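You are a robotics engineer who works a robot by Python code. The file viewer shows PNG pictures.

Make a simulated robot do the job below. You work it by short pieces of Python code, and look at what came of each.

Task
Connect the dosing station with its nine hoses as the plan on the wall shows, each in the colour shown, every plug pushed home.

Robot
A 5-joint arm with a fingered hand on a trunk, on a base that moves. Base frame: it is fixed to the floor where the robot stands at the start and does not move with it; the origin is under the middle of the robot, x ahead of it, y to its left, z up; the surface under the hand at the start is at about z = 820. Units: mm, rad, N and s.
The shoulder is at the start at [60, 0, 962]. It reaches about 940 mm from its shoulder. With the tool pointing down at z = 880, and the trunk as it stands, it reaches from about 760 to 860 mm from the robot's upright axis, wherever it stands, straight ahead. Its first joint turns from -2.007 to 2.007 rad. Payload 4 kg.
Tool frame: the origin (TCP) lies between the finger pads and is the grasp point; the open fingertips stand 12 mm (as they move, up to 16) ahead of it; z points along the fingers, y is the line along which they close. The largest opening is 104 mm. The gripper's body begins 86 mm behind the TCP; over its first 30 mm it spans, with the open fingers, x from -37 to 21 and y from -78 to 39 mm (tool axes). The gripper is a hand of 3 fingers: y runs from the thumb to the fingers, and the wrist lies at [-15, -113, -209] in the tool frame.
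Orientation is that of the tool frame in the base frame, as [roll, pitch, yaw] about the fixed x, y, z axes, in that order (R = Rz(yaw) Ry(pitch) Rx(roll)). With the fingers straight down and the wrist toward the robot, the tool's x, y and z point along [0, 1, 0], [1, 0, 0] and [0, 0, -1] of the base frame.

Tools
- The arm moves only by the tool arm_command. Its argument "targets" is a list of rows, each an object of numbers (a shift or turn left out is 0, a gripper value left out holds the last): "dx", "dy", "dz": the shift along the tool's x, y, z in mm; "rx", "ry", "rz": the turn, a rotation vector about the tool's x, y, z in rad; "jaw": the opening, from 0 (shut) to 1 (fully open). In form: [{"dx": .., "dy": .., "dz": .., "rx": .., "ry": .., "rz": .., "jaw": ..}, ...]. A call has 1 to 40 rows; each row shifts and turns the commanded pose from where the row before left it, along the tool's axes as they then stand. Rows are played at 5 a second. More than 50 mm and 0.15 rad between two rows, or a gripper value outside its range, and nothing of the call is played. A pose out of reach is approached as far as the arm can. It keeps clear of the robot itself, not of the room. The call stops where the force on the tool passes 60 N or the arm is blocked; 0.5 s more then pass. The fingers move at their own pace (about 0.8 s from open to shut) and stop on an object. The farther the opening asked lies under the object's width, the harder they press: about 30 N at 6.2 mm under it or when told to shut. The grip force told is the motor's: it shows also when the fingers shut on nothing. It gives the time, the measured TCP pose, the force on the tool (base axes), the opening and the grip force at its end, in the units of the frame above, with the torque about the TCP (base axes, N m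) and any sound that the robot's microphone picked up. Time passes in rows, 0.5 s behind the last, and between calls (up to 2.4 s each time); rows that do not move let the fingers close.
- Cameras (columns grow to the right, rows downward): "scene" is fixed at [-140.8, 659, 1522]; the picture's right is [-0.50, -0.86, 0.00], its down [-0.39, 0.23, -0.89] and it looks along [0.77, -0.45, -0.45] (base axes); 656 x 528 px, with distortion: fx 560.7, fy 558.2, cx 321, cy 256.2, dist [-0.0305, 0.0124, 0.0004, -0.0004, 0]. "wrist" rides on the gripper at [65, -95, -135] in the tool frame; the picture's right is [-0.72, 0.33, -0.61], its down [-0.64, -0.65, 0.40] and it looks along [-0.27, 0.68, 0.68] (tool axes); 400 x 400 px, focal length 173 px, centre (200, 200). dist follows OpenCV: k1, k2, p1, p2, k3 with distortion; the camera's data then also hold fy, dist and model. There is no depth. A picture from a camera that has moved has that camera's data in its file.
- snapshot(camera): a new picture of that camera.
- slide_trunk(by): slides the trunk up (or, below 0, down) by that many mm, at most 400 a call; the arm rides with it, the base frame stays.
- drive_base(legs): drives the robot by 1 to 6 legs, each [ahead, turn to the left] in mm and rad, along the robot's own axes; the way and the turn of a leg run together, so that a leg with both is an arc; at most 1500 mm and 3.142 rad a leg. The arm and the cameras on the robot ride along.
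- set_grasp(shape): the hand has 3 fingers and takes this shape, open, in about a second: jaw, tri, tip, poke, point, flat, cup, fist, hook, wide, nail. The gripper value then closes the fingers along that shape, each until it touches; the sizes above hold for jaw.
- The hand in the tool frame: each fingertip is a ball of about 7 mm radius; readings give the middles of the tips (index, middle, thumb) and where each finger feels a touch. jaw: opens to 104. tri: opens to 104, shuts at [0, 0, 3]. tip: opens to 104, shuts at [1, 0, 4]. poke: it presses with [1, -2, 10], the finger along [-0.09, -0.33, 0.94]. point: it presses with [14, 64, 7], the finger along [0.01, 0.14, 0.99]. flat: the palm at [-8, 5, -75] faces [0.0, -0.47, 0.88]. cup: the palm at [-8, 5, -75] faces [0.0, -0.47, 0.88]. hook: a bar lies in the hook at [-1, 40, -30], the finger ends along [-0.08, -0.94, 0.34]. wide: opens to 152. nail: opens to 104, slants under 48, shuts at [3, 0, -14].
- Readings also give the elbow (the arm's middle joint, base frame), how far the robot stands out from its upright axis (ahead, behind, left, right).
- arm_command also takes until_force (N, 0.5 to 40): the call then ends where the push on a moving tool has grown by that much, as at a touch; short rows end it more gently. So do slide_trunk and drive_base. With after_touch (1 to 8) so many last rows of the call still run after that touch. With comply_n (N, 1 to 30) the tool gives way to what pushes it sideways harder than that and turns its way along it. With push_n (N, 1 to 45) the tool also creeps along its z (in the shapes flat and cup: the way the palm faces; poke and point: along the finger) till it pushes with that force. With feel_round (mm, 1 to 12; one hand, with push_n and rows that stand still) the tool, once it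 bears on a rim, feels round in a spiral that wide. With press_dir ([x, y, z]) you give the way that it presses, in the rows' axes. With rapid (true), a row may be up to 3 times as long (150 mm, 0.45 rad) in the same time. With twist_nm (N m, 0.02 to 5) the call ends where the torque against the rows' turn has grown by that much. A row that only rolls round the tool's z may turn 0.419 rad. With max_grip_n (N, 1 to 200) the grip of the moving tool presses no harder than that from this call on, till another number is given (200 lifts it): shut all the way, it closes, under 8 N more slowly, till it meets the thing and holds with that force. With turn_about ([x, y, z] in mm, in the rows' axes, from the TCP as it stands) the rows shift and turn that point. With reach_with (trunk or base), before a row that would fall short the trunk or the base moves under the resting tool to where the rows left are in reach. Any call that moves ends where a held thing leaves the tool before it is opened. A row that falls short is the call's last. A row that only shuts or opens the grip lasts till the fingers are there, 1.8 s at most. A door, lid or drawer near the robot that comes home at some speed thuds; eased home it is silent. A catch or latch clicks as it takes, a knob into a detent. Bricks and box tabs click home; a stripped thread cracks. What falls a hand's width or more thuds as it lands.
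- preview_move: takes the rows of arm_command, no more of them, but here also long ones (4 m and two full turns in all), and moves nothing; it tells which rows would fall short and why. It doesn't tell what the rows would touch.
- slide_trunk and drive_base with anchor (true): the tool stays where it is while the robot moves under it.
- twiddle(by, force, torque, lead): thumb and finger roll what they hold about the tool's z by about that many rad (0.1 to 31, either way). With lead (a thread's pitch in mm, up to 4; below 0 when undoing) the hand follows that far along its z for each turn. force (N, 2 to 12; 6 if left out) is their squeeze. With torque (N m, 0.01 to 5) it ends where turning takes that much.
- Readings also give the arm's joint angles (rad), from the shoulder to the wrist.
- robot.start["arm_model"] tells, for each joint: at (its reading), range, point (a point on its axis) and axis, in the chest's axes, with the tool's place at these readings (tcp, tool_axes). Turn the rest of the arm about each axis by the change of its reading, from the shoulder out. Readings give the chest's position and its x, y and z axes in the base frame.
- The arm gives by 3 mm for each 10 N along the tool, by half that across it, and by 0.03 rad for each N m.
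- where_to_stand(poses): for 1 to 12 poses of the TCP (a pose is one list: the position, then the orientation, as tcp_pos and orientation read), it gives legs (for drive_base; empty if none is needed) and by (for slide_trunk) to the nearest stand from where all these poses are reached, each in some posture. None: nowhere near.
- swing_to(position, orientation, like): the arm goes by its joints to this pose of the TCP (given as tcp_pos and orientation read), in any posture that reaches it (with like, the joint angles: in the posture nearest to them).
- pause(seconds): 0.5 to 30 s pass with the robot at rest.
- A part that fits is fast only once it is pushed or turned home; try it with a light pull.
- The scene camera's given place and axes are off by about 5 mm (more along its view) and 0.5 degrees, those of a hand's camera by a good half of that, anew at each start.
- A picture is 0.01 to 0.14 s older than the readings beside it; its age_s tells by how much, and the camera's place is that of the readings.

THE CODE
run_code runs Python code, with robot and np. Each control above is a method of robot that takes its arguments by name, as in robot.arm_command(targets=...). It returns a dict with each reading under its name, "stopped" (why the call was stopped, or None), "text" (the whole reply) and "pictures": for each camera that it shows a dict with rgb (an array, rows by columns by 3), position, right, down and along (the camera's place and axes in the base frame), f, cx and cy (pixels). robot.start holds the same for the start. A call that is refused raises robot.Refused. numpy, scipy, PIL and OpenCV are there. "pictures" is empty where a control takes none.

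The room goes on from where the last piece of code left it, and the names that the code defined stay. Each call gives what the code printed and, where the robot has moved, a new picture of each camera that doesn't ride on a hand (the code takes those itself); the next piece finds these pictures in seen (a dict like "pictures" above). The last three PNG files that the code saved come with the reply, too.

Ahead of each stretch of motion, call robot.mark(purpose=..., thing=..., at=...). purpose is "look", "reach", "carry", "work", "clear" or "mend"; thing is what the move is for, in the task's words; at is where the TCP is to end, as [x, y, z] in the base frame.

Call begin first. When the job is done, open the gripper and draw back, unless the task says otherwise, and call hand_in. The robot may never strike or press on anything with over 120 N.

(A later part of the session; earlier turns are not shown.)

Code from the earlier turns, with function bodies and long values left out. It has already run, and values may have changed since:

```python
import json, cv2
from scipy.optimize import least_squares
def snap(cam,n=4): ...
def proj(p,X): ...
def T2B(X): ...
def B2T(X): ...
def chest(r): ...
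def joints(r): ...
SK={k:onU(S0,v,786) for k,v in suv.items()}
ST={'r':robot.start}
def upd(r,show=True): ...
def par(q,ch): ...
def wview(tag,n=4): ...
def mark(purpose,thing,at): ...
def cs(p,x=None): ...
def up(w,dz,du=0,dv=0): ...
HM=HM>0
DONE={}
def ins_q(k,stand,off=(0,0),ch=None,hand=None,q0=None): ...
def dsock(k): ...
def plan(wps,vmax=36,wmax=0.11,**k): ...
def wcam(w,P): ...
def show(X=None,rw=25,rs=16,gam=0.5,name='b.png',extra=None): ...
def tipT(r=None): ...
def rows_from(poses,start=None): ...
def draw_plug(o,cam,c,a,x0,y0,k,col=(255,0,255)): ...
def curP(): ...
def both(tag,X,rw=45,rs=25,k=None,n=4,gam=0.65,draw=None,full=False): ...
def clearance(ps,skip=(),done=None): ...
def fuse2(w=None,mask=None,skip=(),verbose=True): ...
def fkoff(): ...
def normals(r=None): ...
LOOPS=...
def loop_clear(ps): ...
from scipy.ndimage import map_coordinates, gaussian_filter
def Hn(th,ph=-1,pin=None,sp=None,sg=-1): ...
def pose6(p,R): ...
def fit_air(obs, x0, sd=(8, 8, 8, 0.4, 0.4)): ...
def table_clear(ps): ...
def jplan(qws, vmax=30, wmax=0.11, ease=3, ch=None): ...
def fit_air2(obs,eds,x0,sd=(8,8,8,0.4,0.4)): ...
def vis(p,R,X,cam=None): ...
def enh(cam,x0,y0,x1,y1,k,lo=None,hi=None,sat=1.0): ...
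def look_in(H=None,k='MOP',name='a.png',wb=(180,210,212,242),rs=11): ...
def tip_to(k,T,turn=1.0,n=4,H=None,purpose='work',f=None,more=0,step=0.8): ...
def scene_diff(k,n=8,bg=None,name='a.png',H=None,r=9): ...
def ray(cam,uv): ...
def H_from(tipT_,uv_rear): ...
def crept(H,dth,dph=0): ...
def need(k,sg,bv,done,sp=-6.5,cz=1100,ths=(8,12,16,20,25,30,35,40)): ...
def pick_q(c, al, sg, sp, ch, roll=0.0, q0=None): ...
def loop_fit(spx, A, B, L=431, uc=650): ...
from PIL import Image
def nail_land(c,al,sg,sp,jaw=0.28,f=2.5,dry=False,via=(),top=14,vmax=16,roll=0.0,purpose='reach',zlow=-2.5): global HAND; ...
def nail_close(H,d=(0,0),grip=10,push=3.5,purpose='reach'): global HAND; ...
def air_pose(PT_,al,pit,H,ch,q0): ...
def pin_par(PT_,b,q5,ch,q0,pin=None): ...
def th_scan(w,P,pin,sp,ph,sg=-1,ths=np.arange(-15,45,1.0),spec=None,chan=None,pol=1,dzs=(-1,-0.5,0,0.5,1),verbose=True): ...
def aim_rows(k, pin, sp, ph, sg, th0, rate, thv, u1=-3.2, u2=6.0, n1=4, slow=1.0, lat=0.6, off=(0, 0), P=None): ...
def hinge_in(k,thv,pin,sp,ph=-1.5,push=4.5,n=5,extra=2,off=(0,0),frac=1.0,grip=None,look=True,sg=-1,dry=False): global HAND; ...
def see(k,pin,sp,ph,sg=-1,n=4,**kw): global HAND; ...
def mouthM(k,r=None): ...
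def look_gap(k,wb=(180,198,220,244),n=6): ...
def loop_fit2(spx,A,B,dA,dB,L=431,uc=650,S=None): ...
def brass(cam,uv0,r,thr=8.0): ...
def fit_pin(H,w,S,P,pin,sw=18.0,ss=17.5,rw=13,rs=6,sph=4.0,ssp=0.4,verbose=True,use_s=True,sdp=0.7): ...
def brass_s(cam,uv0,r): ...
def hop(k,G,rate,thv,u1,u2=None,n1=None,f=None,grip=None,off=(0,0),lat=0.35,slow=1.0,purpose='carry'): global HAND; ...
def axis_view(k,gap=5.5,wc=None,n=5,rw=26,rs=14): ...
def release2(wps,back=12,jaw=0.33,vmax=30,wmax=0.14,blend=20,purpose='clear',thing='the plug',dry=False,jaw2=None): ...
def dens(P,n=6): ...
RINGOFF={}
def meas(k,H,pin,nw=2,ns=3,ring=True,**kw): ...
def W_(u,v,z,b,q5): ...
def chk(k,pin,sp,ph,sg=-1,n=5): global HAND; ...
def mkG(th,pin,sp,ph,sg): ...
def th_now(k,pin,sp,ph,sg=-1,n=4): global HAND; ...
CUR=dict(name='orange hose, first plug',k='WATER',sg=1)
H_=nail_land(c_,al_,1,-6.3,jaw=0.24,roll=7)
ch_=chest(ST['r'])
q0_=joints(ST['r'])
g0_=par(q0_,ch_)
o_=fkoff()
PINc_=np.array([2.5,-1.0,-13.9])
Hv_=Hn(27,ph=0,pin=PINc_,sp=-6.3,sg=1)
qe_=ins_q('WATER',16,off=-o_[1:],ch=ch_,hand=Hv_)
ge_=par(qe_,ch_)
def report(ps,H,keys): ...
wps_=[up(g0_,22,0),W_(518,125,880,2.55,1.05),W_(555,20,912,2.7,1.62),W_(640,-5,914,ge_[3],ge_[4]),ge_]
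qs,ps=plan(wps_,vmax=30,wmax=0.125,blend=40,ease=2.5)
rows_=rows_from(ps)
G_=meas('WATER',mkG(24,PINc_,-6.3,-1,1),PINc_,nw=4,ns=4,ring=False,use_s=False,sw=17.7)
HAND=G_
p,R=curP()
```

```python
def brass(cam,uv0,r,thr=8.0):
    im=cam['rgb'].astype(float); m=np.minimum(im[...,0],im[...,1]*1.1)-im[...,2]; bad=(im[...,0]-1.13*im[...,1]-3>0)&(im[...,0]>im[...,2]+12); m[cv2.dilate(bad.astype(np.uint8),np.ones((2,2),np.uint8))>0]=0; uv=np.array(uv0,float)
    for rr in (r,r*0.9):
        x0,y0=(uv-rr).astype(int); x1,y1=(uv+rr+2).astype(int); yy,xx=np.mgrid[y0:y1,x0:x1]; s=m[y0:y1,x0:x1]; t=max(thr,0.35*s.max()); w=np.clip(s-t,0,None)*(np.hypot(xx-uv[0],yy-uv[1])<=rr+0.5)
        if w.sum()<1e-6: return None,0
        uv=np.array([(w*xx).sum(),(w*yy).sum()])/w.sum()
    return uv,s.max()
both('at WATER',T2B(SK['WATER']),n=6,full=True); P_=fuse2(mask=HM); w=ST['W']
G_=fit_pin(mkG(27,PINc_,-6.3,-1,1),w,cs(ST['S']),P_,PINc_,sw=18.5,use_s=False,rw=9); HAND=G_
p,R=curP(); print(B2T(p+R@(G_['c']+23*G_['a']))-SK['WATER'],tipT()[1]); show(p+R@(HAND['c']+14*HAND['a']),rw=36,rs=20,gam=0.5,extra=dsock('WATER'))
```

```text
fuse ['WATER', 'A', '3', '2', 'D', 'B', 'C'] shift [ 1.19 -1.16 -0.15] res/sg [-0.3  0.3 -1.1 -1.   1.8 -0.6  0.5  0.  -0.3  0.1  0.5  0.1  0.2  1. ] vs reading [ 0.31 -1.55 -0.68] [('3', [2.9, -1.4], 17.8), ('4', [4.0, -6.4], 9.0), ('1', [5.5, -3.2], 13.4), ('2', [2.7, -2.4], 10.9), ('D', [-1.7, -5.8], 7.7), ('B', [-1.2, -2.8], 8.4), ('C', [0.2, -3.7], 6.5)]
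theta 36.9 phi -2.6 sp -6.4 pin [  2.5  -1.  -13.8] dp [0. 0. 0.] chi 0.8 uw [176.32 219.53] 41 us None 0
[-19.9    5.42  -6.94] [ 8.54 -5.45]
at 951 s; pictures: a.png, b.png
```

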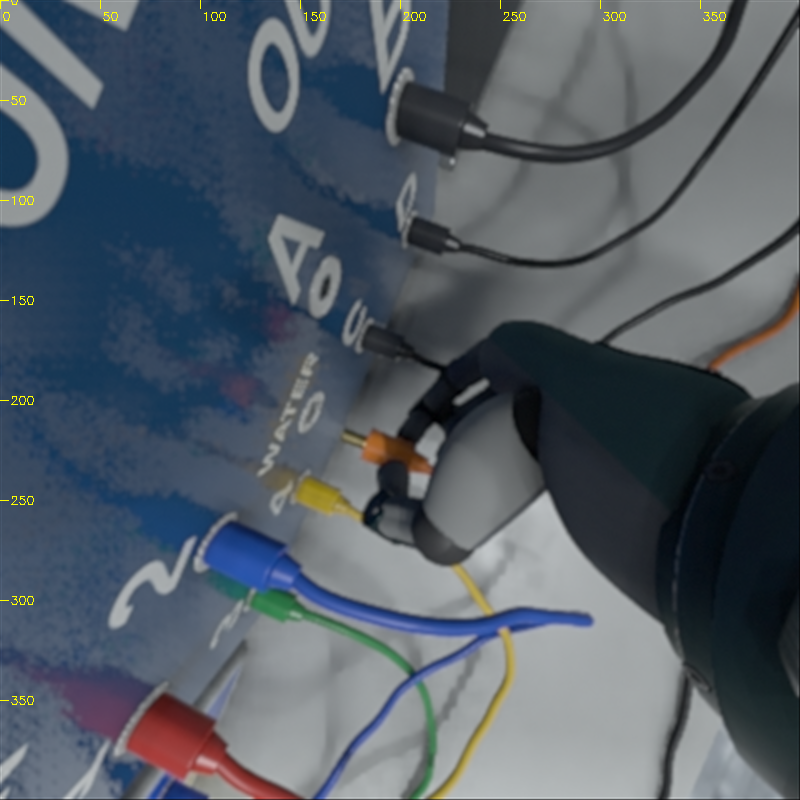

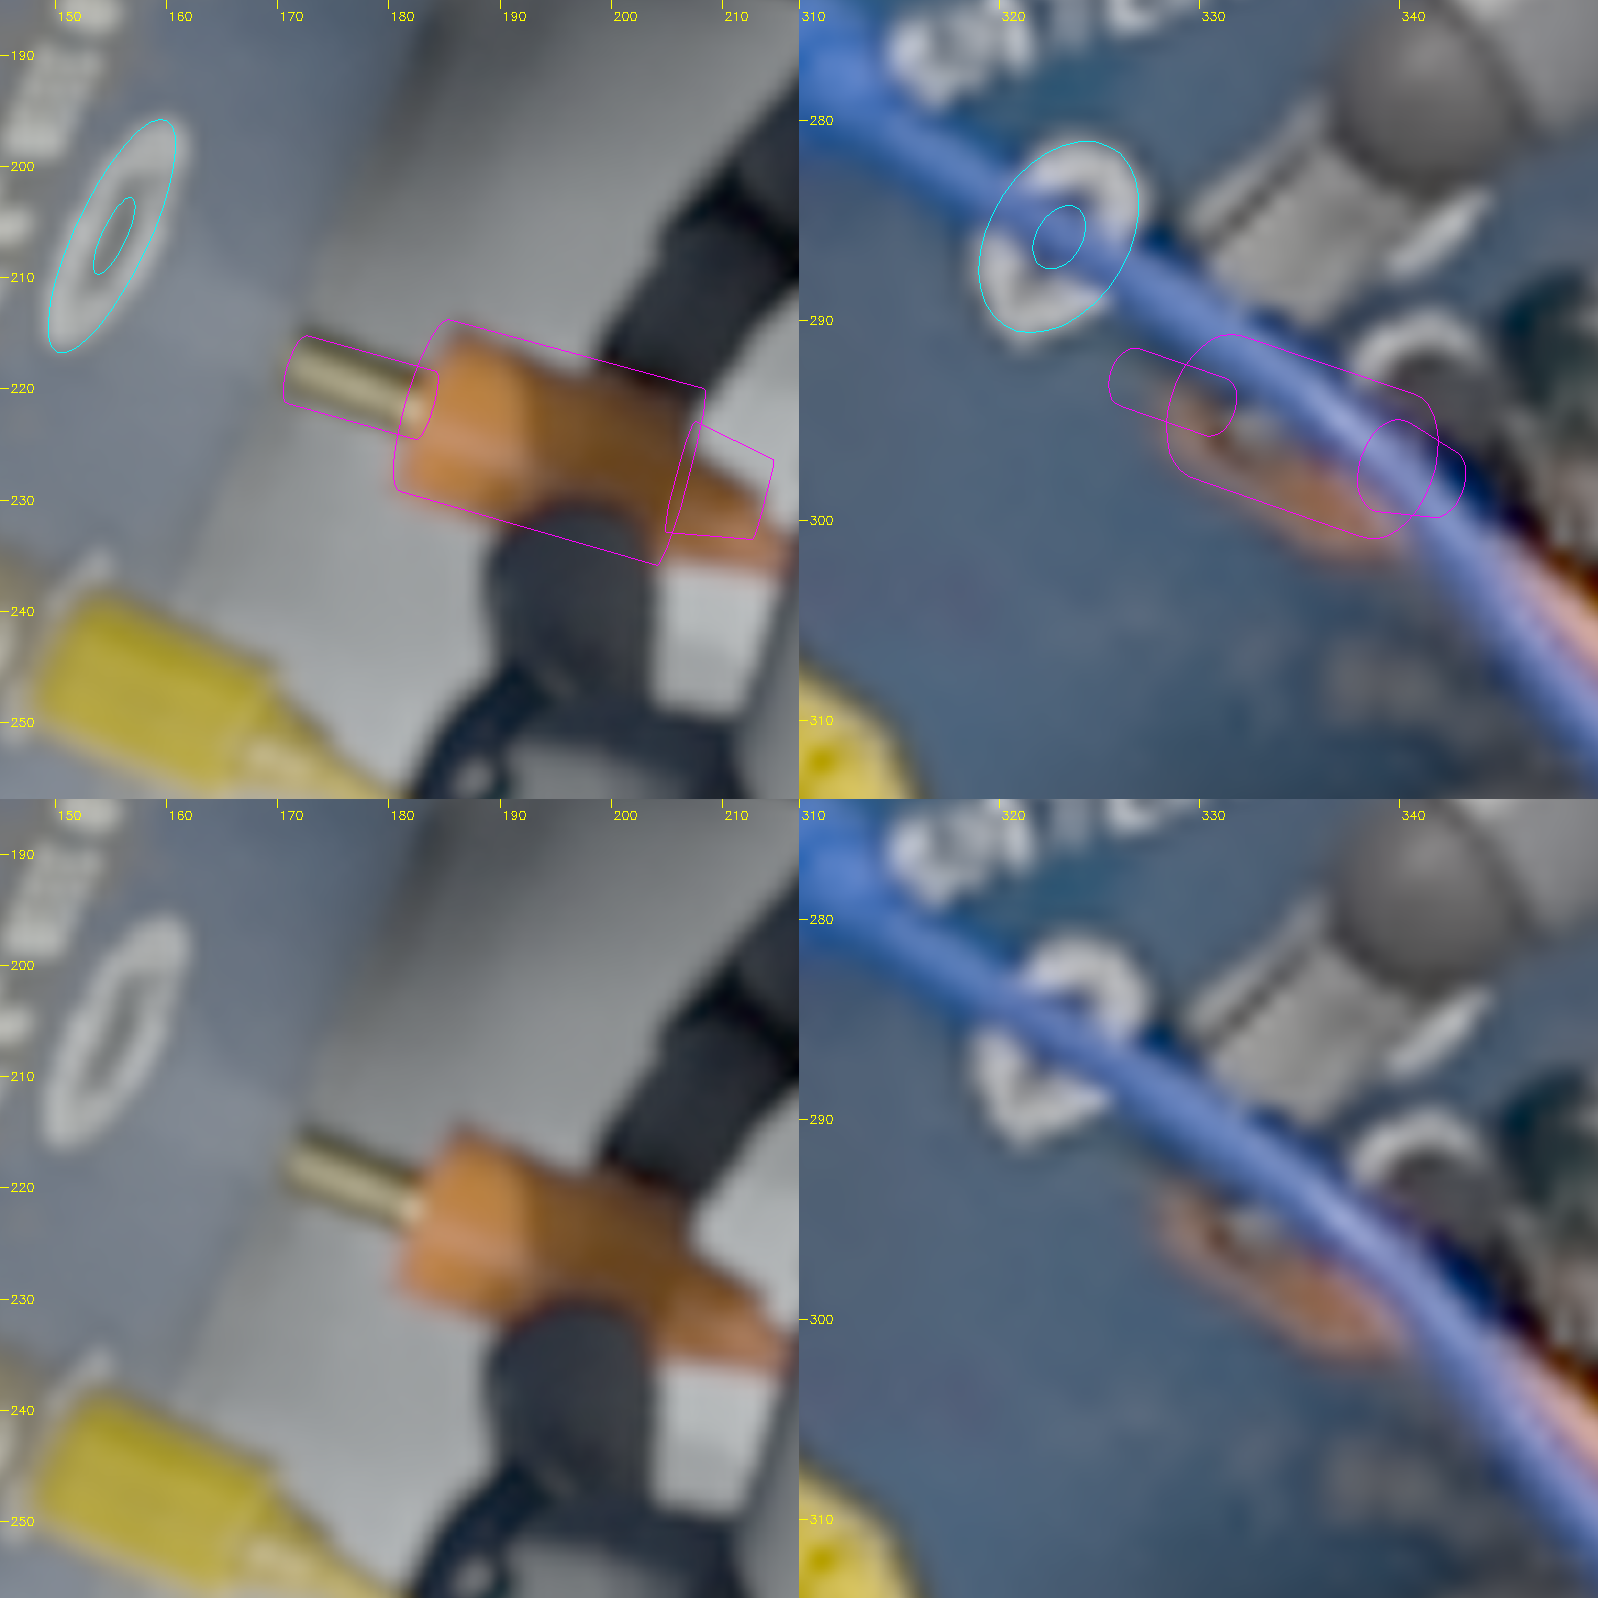

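```python
def ochan(cam):
    im=cam['rgb'].astype(float); return cv2.GaussianBlur((im[...,0]-im[...,2])/(im[...,0]+im[...,2]+10),(0,0),0.4)
def edge_at(g,cam,X,A,side,rad,span=3.0):
    n=np.cross(A,X-cam['position']); n/=np.linalg.norm(n); e=proj(cam,np.array([X+side*n*rad,X+side*n*(rad+1)])); d=e[1]-e[0]; k=np.linalg.norm(d); d/=k
    t=np.arange(-span,span+.01,0.1); v=map_coordinates(g,(e[0]+t[:,None]*d)[:,::-1].T,order=1); hi,lo=v[:12].max(),v[-12:].min()
    if hi-lo<0.18: return None
    i=np.where(v>(hi+lo)/2)[0].max(); return e[0]+t[i]*d
def ofit(G0,w,S,P,use_s=True,verbose=True,wspec=None,sspec=None):
    p,R=P; W=wcam(w,P); sg=np.sign(G0['a'][0]); gw,gs=ochan(W),ochan(S); x0=np.r_[G0['th'],G0['ph0'],G0['sp'],G0['pin'][1],G0['pin'][2]]; x=x0.copy()
    rr=lambda s: 7.75 if s>-11 else np.interp(s,[-18.5,-11],[4.2,5.6])
    wspec=wspec or [(1,4),(1,6),(1,8),(-1,5),(-1,7),(-1,9),(1,-15),(1,-17),(-1,-14),(-1,-16),(-1,-18)]; sspec=sspec or [(1,s) for s in (-8,-4,0,4,8)]
    mk=lambda x: mkG(x[0],np.array([G0['pin'][0],x[3],x[4]]),x[2],x[1],sg)
    def dist(cam,G,side,s,uv):
        X=p+R@(G['c']+s*G['a']); A=R@G['a']; n=np.cross(A,X-cam['position']); n/=np.linalg.norm(n); e=proj(cam,np.array([X+side*n*rr(s),X+side*n*rr(s)+A])); d=e[1]-e[0]; d/=np.linalg.norm(d); v=uv-e[0]; return d[0]*v[1]-d[1]*v[0]
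    for it in range(3):
        G=mk(x); E=[]
        for cam,g,spec,sig in ((W,gw,wspec,0.45),)+(((S,gs,sspec,0.45),) if use_s else ()):
            for side,s in spec:
                X=p+R@(G['c']+s*G['a']); A=R@G['a']
                if cam is S: n=np.cross(A,X-cam['position']); side=-np.sign(n[2])
                uv=edge_at(g,cam,X,A,side,rr(s))
                if uv is not None: E.append((cam,side,s,uv,sig))
        uw,_=brass(W,proj(W,p+R@(G['c']+18.5*G['a']))[0],8,thr=4.0)
        def f(x):
            G=mk(x); o=[(x[0]-x0[0])/20,(x[1]+1)/2.5,(x[2]-x0[2])/0.6,(x[3]+1.3)/0.6,(x[4]+13.5)/1.5]+[dist(c,G,sd,s,uv)/sig for c,sd,s,uv,sig in E]
            if uw is not None:
                e=proj(W,p+np.array([G['c']+18.5*G['a'],G['c']+19.5*G['a']])@R.T); d=e[1]-e[0]; d/=np.linalg.norm(d); v=uw-e[0]; o+=[(d[0]*v[1]-d[1]*v[0])/0.3,(d@v)/1.2]
            return np.array(o)
        s_=least_squares(f,x,loss='soft_l1',max_nfev=6); x=s_.x
    G=mk(x)
    if verbose: print('theta',x[0].round(1),'phi',x[1].round(1),'sp',x[2].round(1),'pin',G['pin'].round(1),len(E),s_.fun.round(1))
    return G
def omeas(k,G0,n=4,**kw):
    global HAND
    w=wview('at '+k,n); ST['W']=w; w['scene']=ST['S']=snap('scene',n); P=fuse2(mask=HM,skip=tuple(DONE),verbose=False); G=ofit(G0,w,cs(ST['S']),P,**kw); HAND=G; p,R=P
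    G['tip']=B2T(p+R@(G['c']+23*G['a']))-SK[k]; print('   t',ST['r']['t'],'tip',G['tip'].round(1),'dir',tipT()[1],'pinch',(B2T(p+R@G['pin'])-SK[k]).round(1)); return G
G1_=ofit(mkG(30,np.array([2.6,-1.5,-12.5]),-6.3,-1,1),ST['W'],cs(ST['S']),curP())
G2_=omeas('WATER',G1_)
p,R=curP(); show(p+R@(HAND['c']+14*HAND['a']),rw=36,rs=20,gam=0.5,extra=dsock('WATER'))
if 24<G2_['th']<44 and -16<G2_['pin'][2]<-9:
    r=hop('WATER',G2_,1.0,G2_['th']+1,-7.5,n1=3,grip=24); normals()
    G3_=omeas('WATER',HAND|dict(th=G2_['th']+1,pin=G2_['pin']))
    p,R=curP(); show(p+R@(HAND['c']+14*HAND['a']),rw=30,rs=18,gam=0.5,extra=dsock('WATER'))
```

```text
theta 28.7 phi -1.7 sp -6.1 pin [  2.6  -1.7 -10.6] 16 [-0.1 -0.3  0.3 -0.7  2.   1.4  0.9  0.9 -0.4 -0.4 -0.2  1.1  1.6 -1.3 -1.5 -1.3 -0.1 -0.1 -0.1  0.1  0.6 -1.1 -0.7]
theta 28.8 phi -1.6 sp -5.9 pin [  2.6  -1.5 -10.2] 16 [ 0.  -0.3  0.3 -0.4  2.2  1.4  0.9  0.7 -0.4 -0.2 -0.2  1.1  1.6 -1.1 -1.5 -1.3 -0.2  0.  -0.2 -0.   0.7 -1.2 -0.7]
   t 949.1 tip [-18.2   4.8  -5.7] dir [ 2.17 -0.24] pinch [-47.1   3.7  -5.6]
  hop 952.3 3 rows F [-0.1 -0.3 -1. ] w 10.6 11.1 q5 2.073 
normals [[-1.1, -5.4, 2.6], None, [0.6, 5.1, 2.6]]
theta 30.5 phi -0.9 sp -5.8 pin [  2.6  -1.5 -10.1] 11 [ 0.   0.   0.2 -0.3  2.3  1.3  0.6  0.2 -0.  -0.  -0.   1.8  1.8 -2.  -1.8 -1.6 -1.  -0.4]
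   t 952.3 tip [-7.3  0.5  0.8] dir [ 0.07 -1.11] pinch [-36.1   0.4   1.4]
at 953 s; pictures: scene, b.png
```

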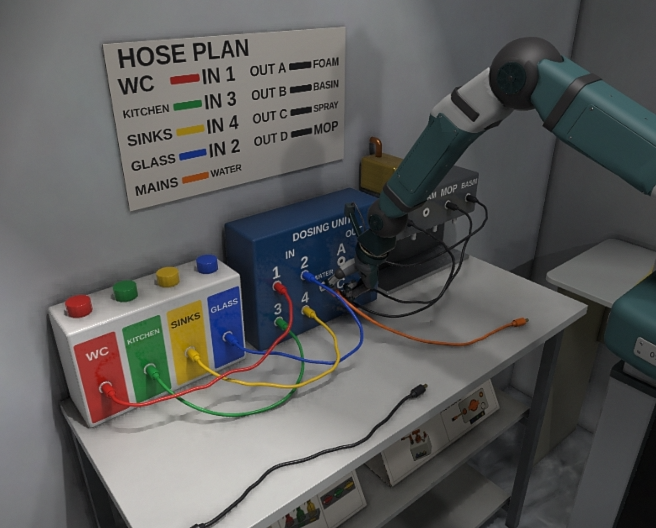

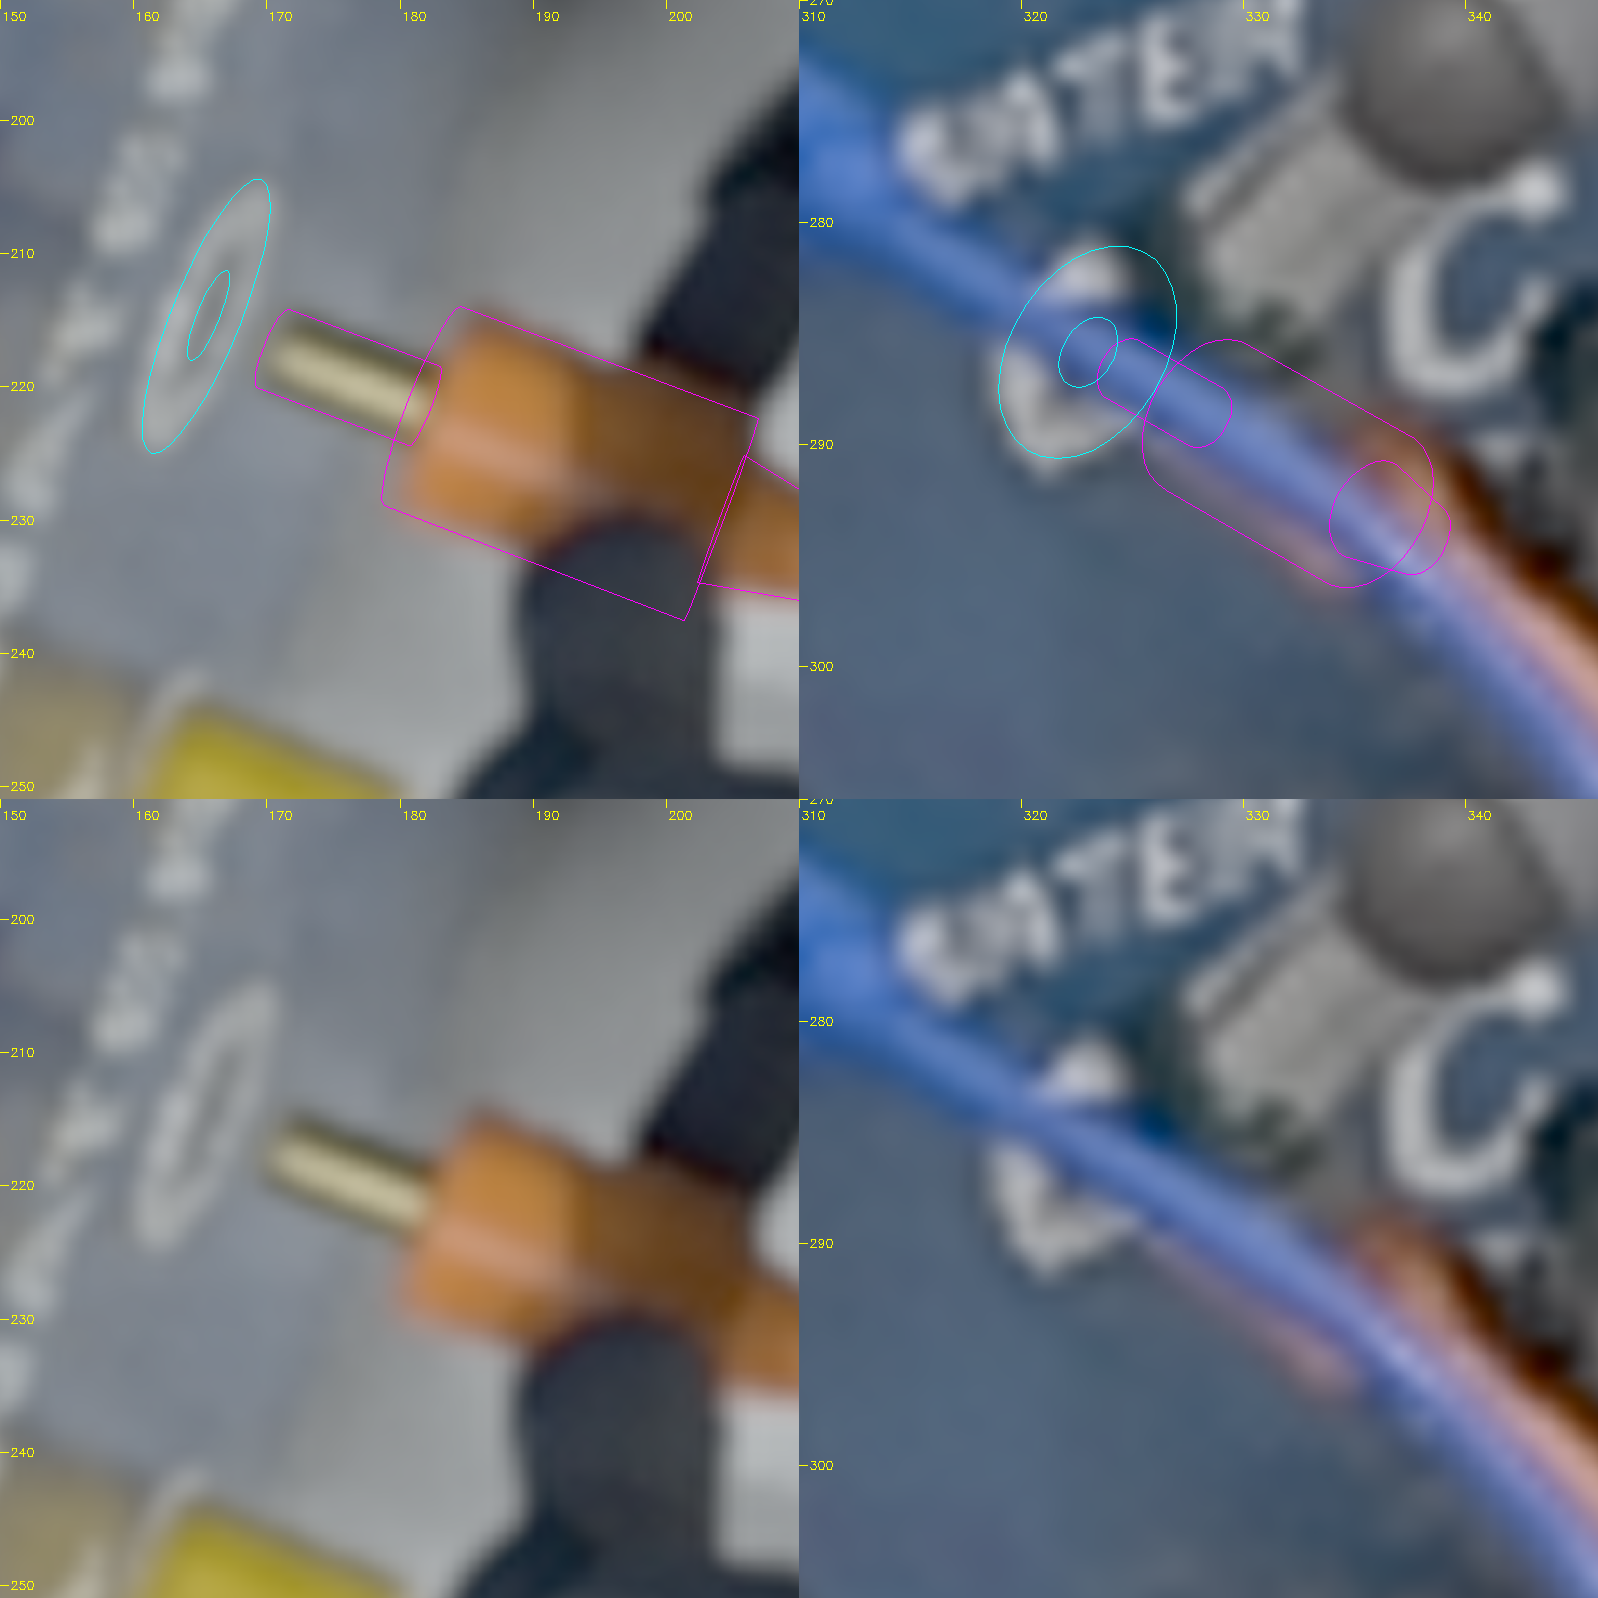

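```python
G4_=omeas('WATER',G3_,n=3,use_s=False)
r=hop('WATER',G4_,0.3,G4_['th']+0.5,-3.0,u2=8,n1=2,f=3.0,off=(0,-0.2)); normals()
G5_=omeas('WATER',G4_,use_s=False); print(mouthM('WATER'),clearance([curP()]))
p,R=curP(); show(p+R@(HAND['c']+10*HAND['a']),rw=30,rs=18,gam=0.5,extra=dsock('WATER'))
```

```text
theta 30.3 phi -0.9 sp -5.7 pin [  2.6  -1.4 -10.1] 11 [-0.   0.   0.2 -0.2  2.3  1.3  0.7  0.2 -0.2 -0.2  0.2  1.8  2.  -1.8 -1.8 -1.6 -1.  -0.4]
   t 952.3 tip [-7.4  0.4  0.8] dir [-0.09 -0.96] pinch [-36.1   0.4   1.3]
  hop 954.7 13 rows F [-1.2 -0.2  0. ] w 9.1 14.2 q5 2.087 stopped in row 7: the force on
normals [[-1.3, -3.1, 2.1], None, [0.7, 4.8, 2.6]]
theta 28.0 phi -0.9 sp -5.5 pin [ 2.6 -1.6 -9.1] 11 [-0.1  0.   0.4 -0.6  2.9  0.7  0.2 -0.   0.2 -0.  -0.   0.9  1.8 -1.3 -1.3 -1.1 -0.6 -1. ]
   t 954.7 tip [ 0.  -0.4  0.3] dir [-2.62  2.06] pinch [-28.4   0.9  -0.7]
[ -9. -39.  33.] {'dos': (22.1, 8), 'plug 2': (16.5, 9), 'plug C': (17.4, 4)}
at 955 s; pictures: scene, b.png
```

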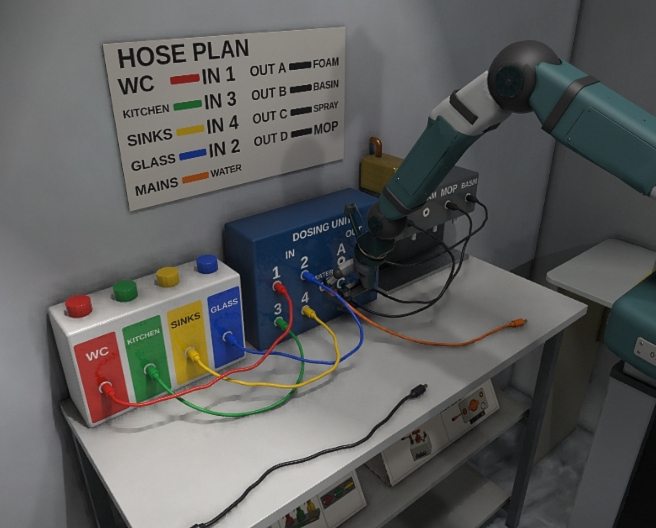

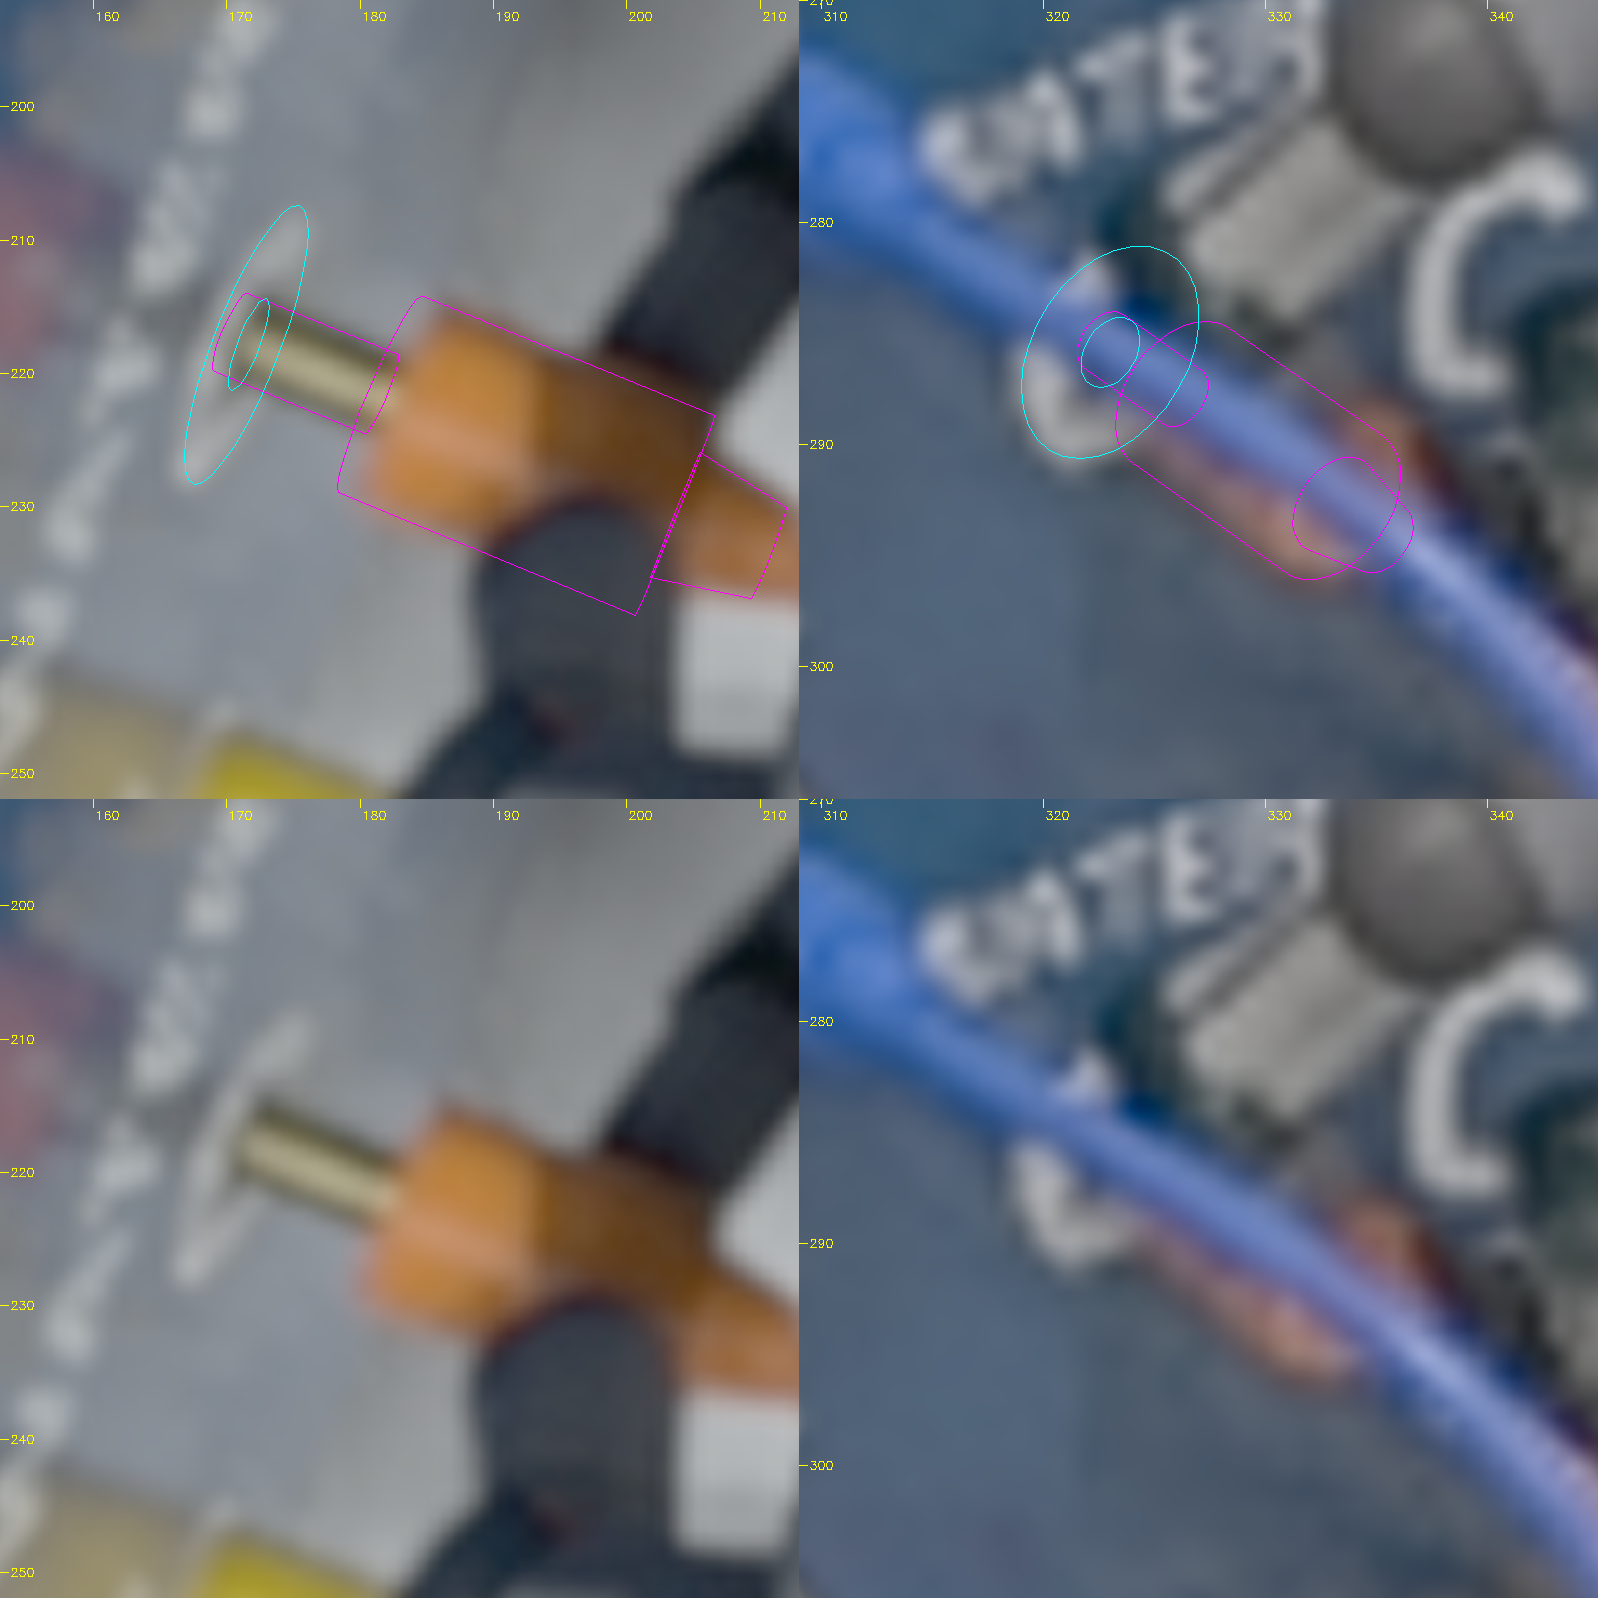

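```python
G6_=omeas('WATER',G5_,n=3,use_s=False)
d_=B2T(wcam(ST['W'],curP())['position'])-SK['WATER']; d_=d_[1:]/np.linalg.norm(d_[1:]); print(d_)
r=hop('WATER',G6_,0.0,G6_['th']+0.5,-1.2,u2=8,n1=2,f=3.5,off=tuple(-1.3*d_+np.array([-0.1,0]))); normals()
G7_=omeas('WATER',G6_,use_s=False); print(mouthM('WATER'),clearance([curP()]))
p,R=curP(); show(p+R@(HAND['c']+10*HAND['a']),rw=30,rs=18,gam=0.5,extra=dsock('WATER'))
```

```text
theta 30.6 phi -1.2 sp -5.4 pin [ 2.6 -1.6 -9.2] 11 [ 0.1 -0.1  0.2 -0.4  2.9  0.9  0.2  0.   0.   0.2  0.   1.5  2.  -1.6 -1.6 -1.6 -0.8 -0.4]
   t 954.7 tip [-0.3  0.5 -0.7] dir [-0.49  0.38] pinch [-28.7   0.7  -0.9]
[-0.18  0.98]
  hop 957.3 11 rows F [-0.9  0.3 -0.4] w 9.6 16.8 q5 2.087 stopped in row 6: the force on
normals [[0.1, -4.0, 2.3], None, [0.8, 4.9, 2.0]]
theta 30.3 phi -1.0 sp -5.2 pin [ 2.6 -1.6 -9.4] 11 [-0.  -0.   0.3 -0.5  2.7  0.9  0.2 -0.  -0.   0.2 -0.   1.5  2.2 -1.6 -1.6 -1.4 -0.6 -0.6]
   t 957.3 tip [-0.2 -0.  -0.9] dir [-0.9   0.49] pinch [-28.4   0.4  -1.1]
[ 14. -45.  36.] {'dos': (21.9, 8), 'plug 2': (16.9, 9), 'plug C': (16.9, 4)}
at 958 s; pictures: scene, b.png
```

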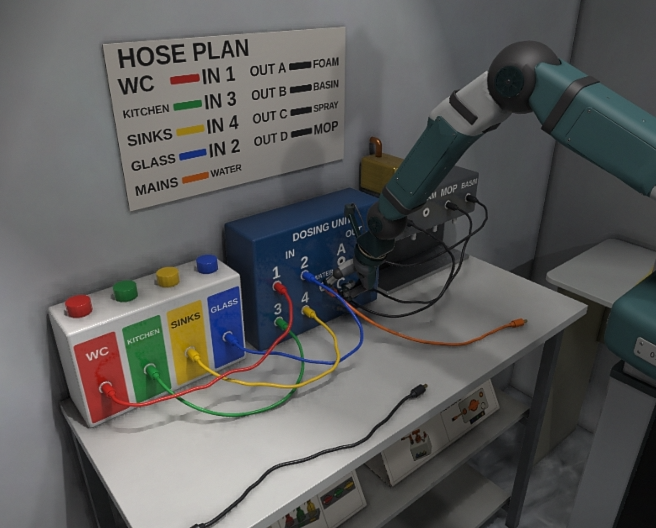

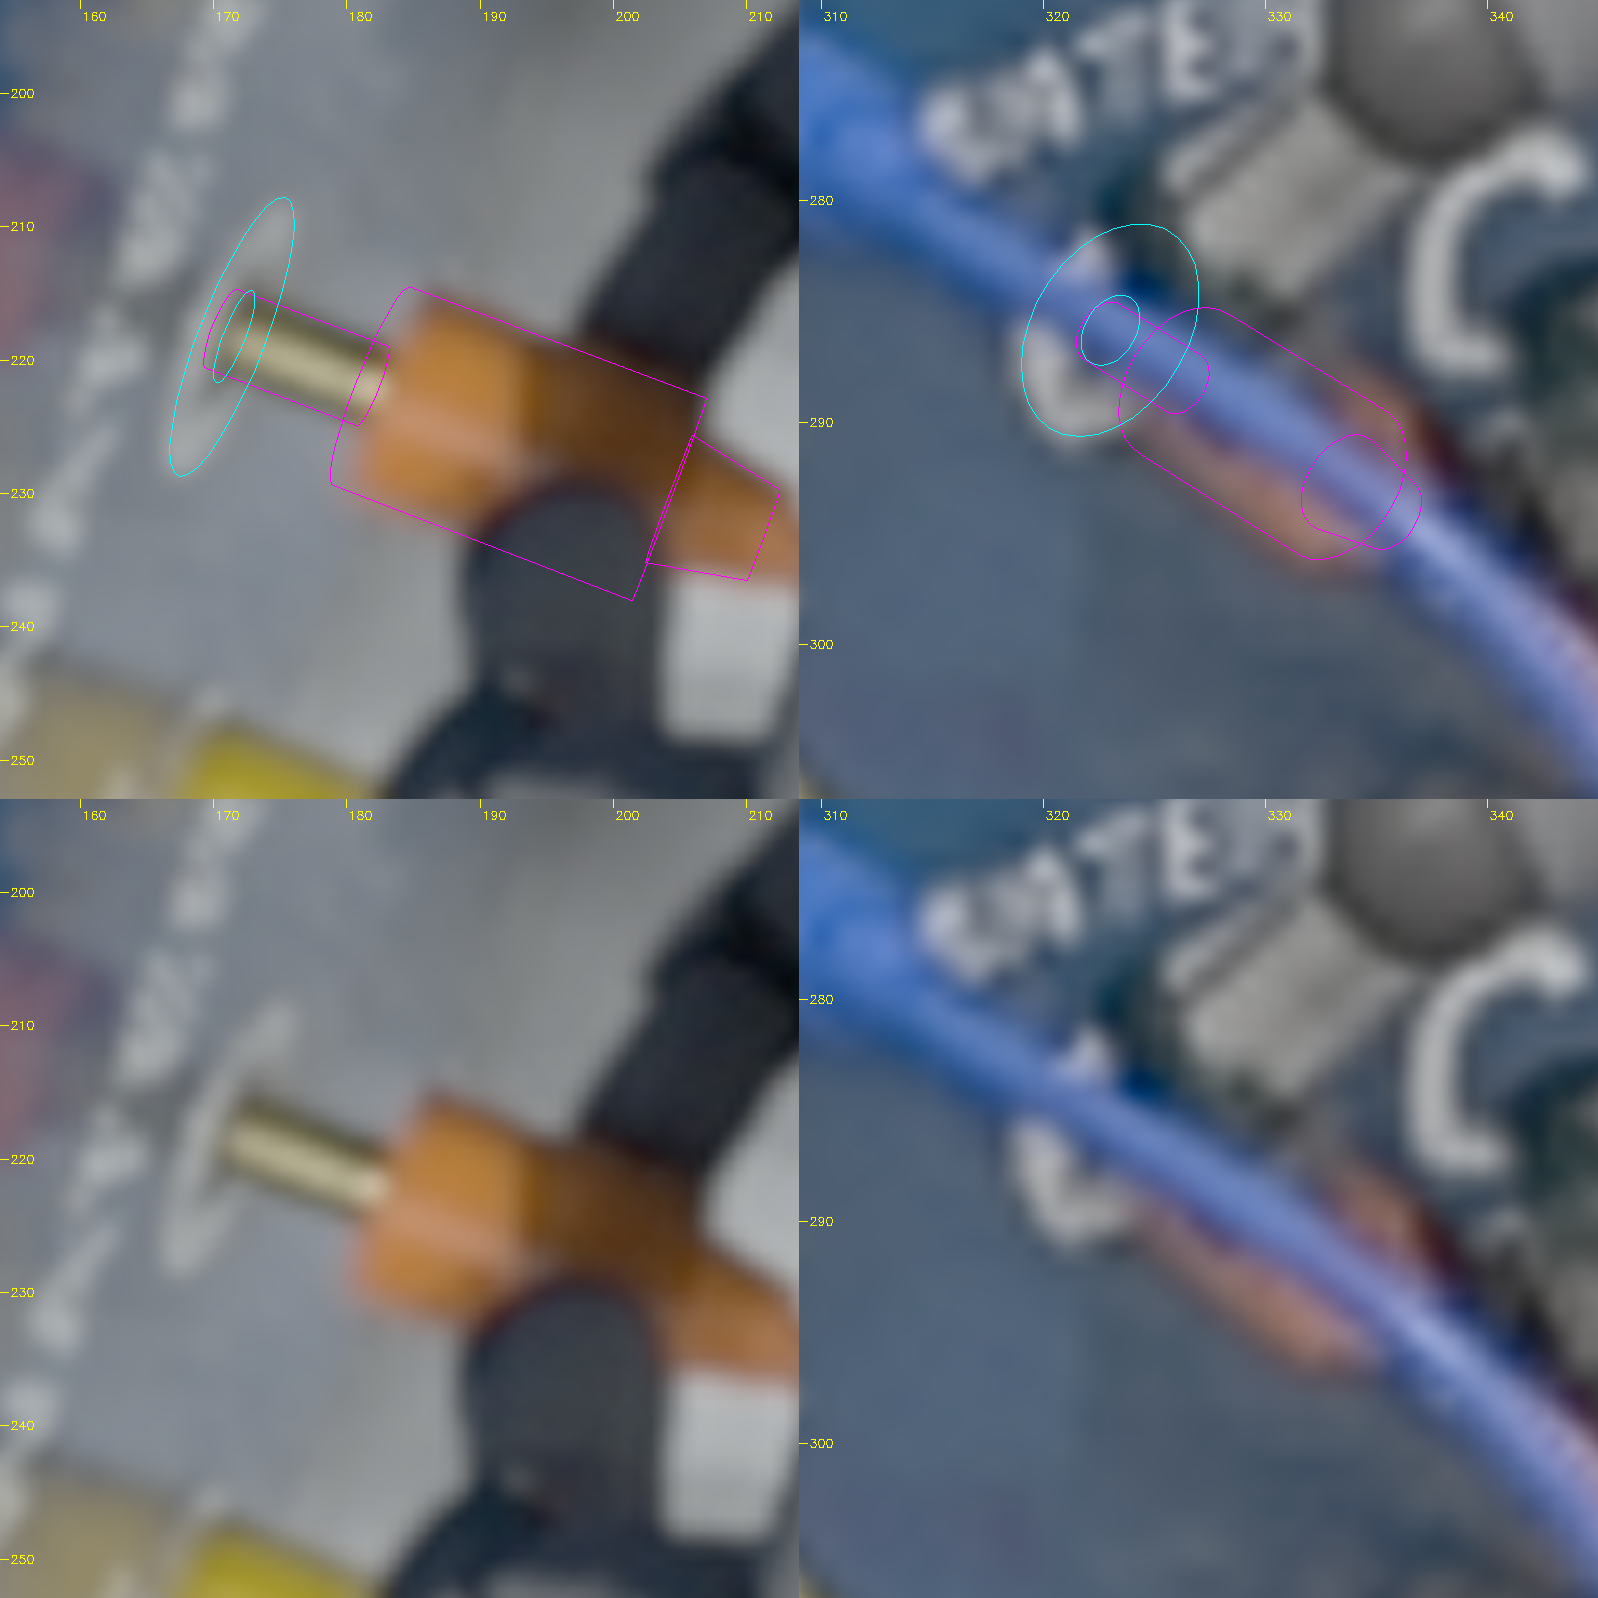

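```python
Sa_=cs(snap('scene',12))
G8_=omeas('WATER',G7_,n=3,use_s=False)
r=hop('WATER',G8_,0.0,G8_['th']+0.3,-1.8,n1=2,off=tuple(-2.9*d_)); normals()
G9_=omeas('WATER',G8_,n=6,use_s=False); Sb_=cs(snap('scene',12))
p,R=curP(); b_=(316,278,342,300); ims=[]
for Sx_,G in ((Sa_,None),(Sb_,G9_)):
    o=enh(Sx_,*b_,36,lo=1); o2=o.copy(); dsock('WATER')(o2,Sx_,b_[0],b_[1],36)
    if G: draw_plug(o2,Sx_,p+R@G['c'],R@G['a'],b_[0],b_[1],36,col=(0,255,0))
    ims.append(np.vstack([o,o2]))
Image.fromarray(np.hstack(ims)).save('a.png')
```

```text
theta 27.6 phi -0.7 sp -5.0 pin [ 2.6 -1.6 -8.8] 11 [-0.1  0.1  0.4 -0.4  3.1  0.9  0.5  0.2  0.   0.  -0.2  1.1  1.3 -1.3 -1.3 -1.3 -0.7 -0.9]
   t 957.3 tip [-0.1 -0.5  0.1] dir [-3.05  2.24] pinch [-28.1   1.   -1. ]
  hop 959.6 2 rows F [ 0.3  0.7 -0.4] w 10.1 10.9 q5 2.044 
normals [[-1.0, -5.0, 2.6], None, [-0.6, 5.5, 1.8]]
theta 26.5 phi -0.5 sp -4.9 pin [ 2.6 -1.4 -8.3] 11 [-0.1  0.2  0.2 -0.1  3.5  1.8  1.2  0.7 -0.8 -0.2 -0.4  1.4  1.4 -1.3 -1.3 -1.1 -0.5 -0.5]
   t 959.6 tip [-2.3  0.2 -4.3] dir [-1.56  0.61] pinch [-30.2   1.   -4.5]
at 960 s; pictures: scene, a.png
```

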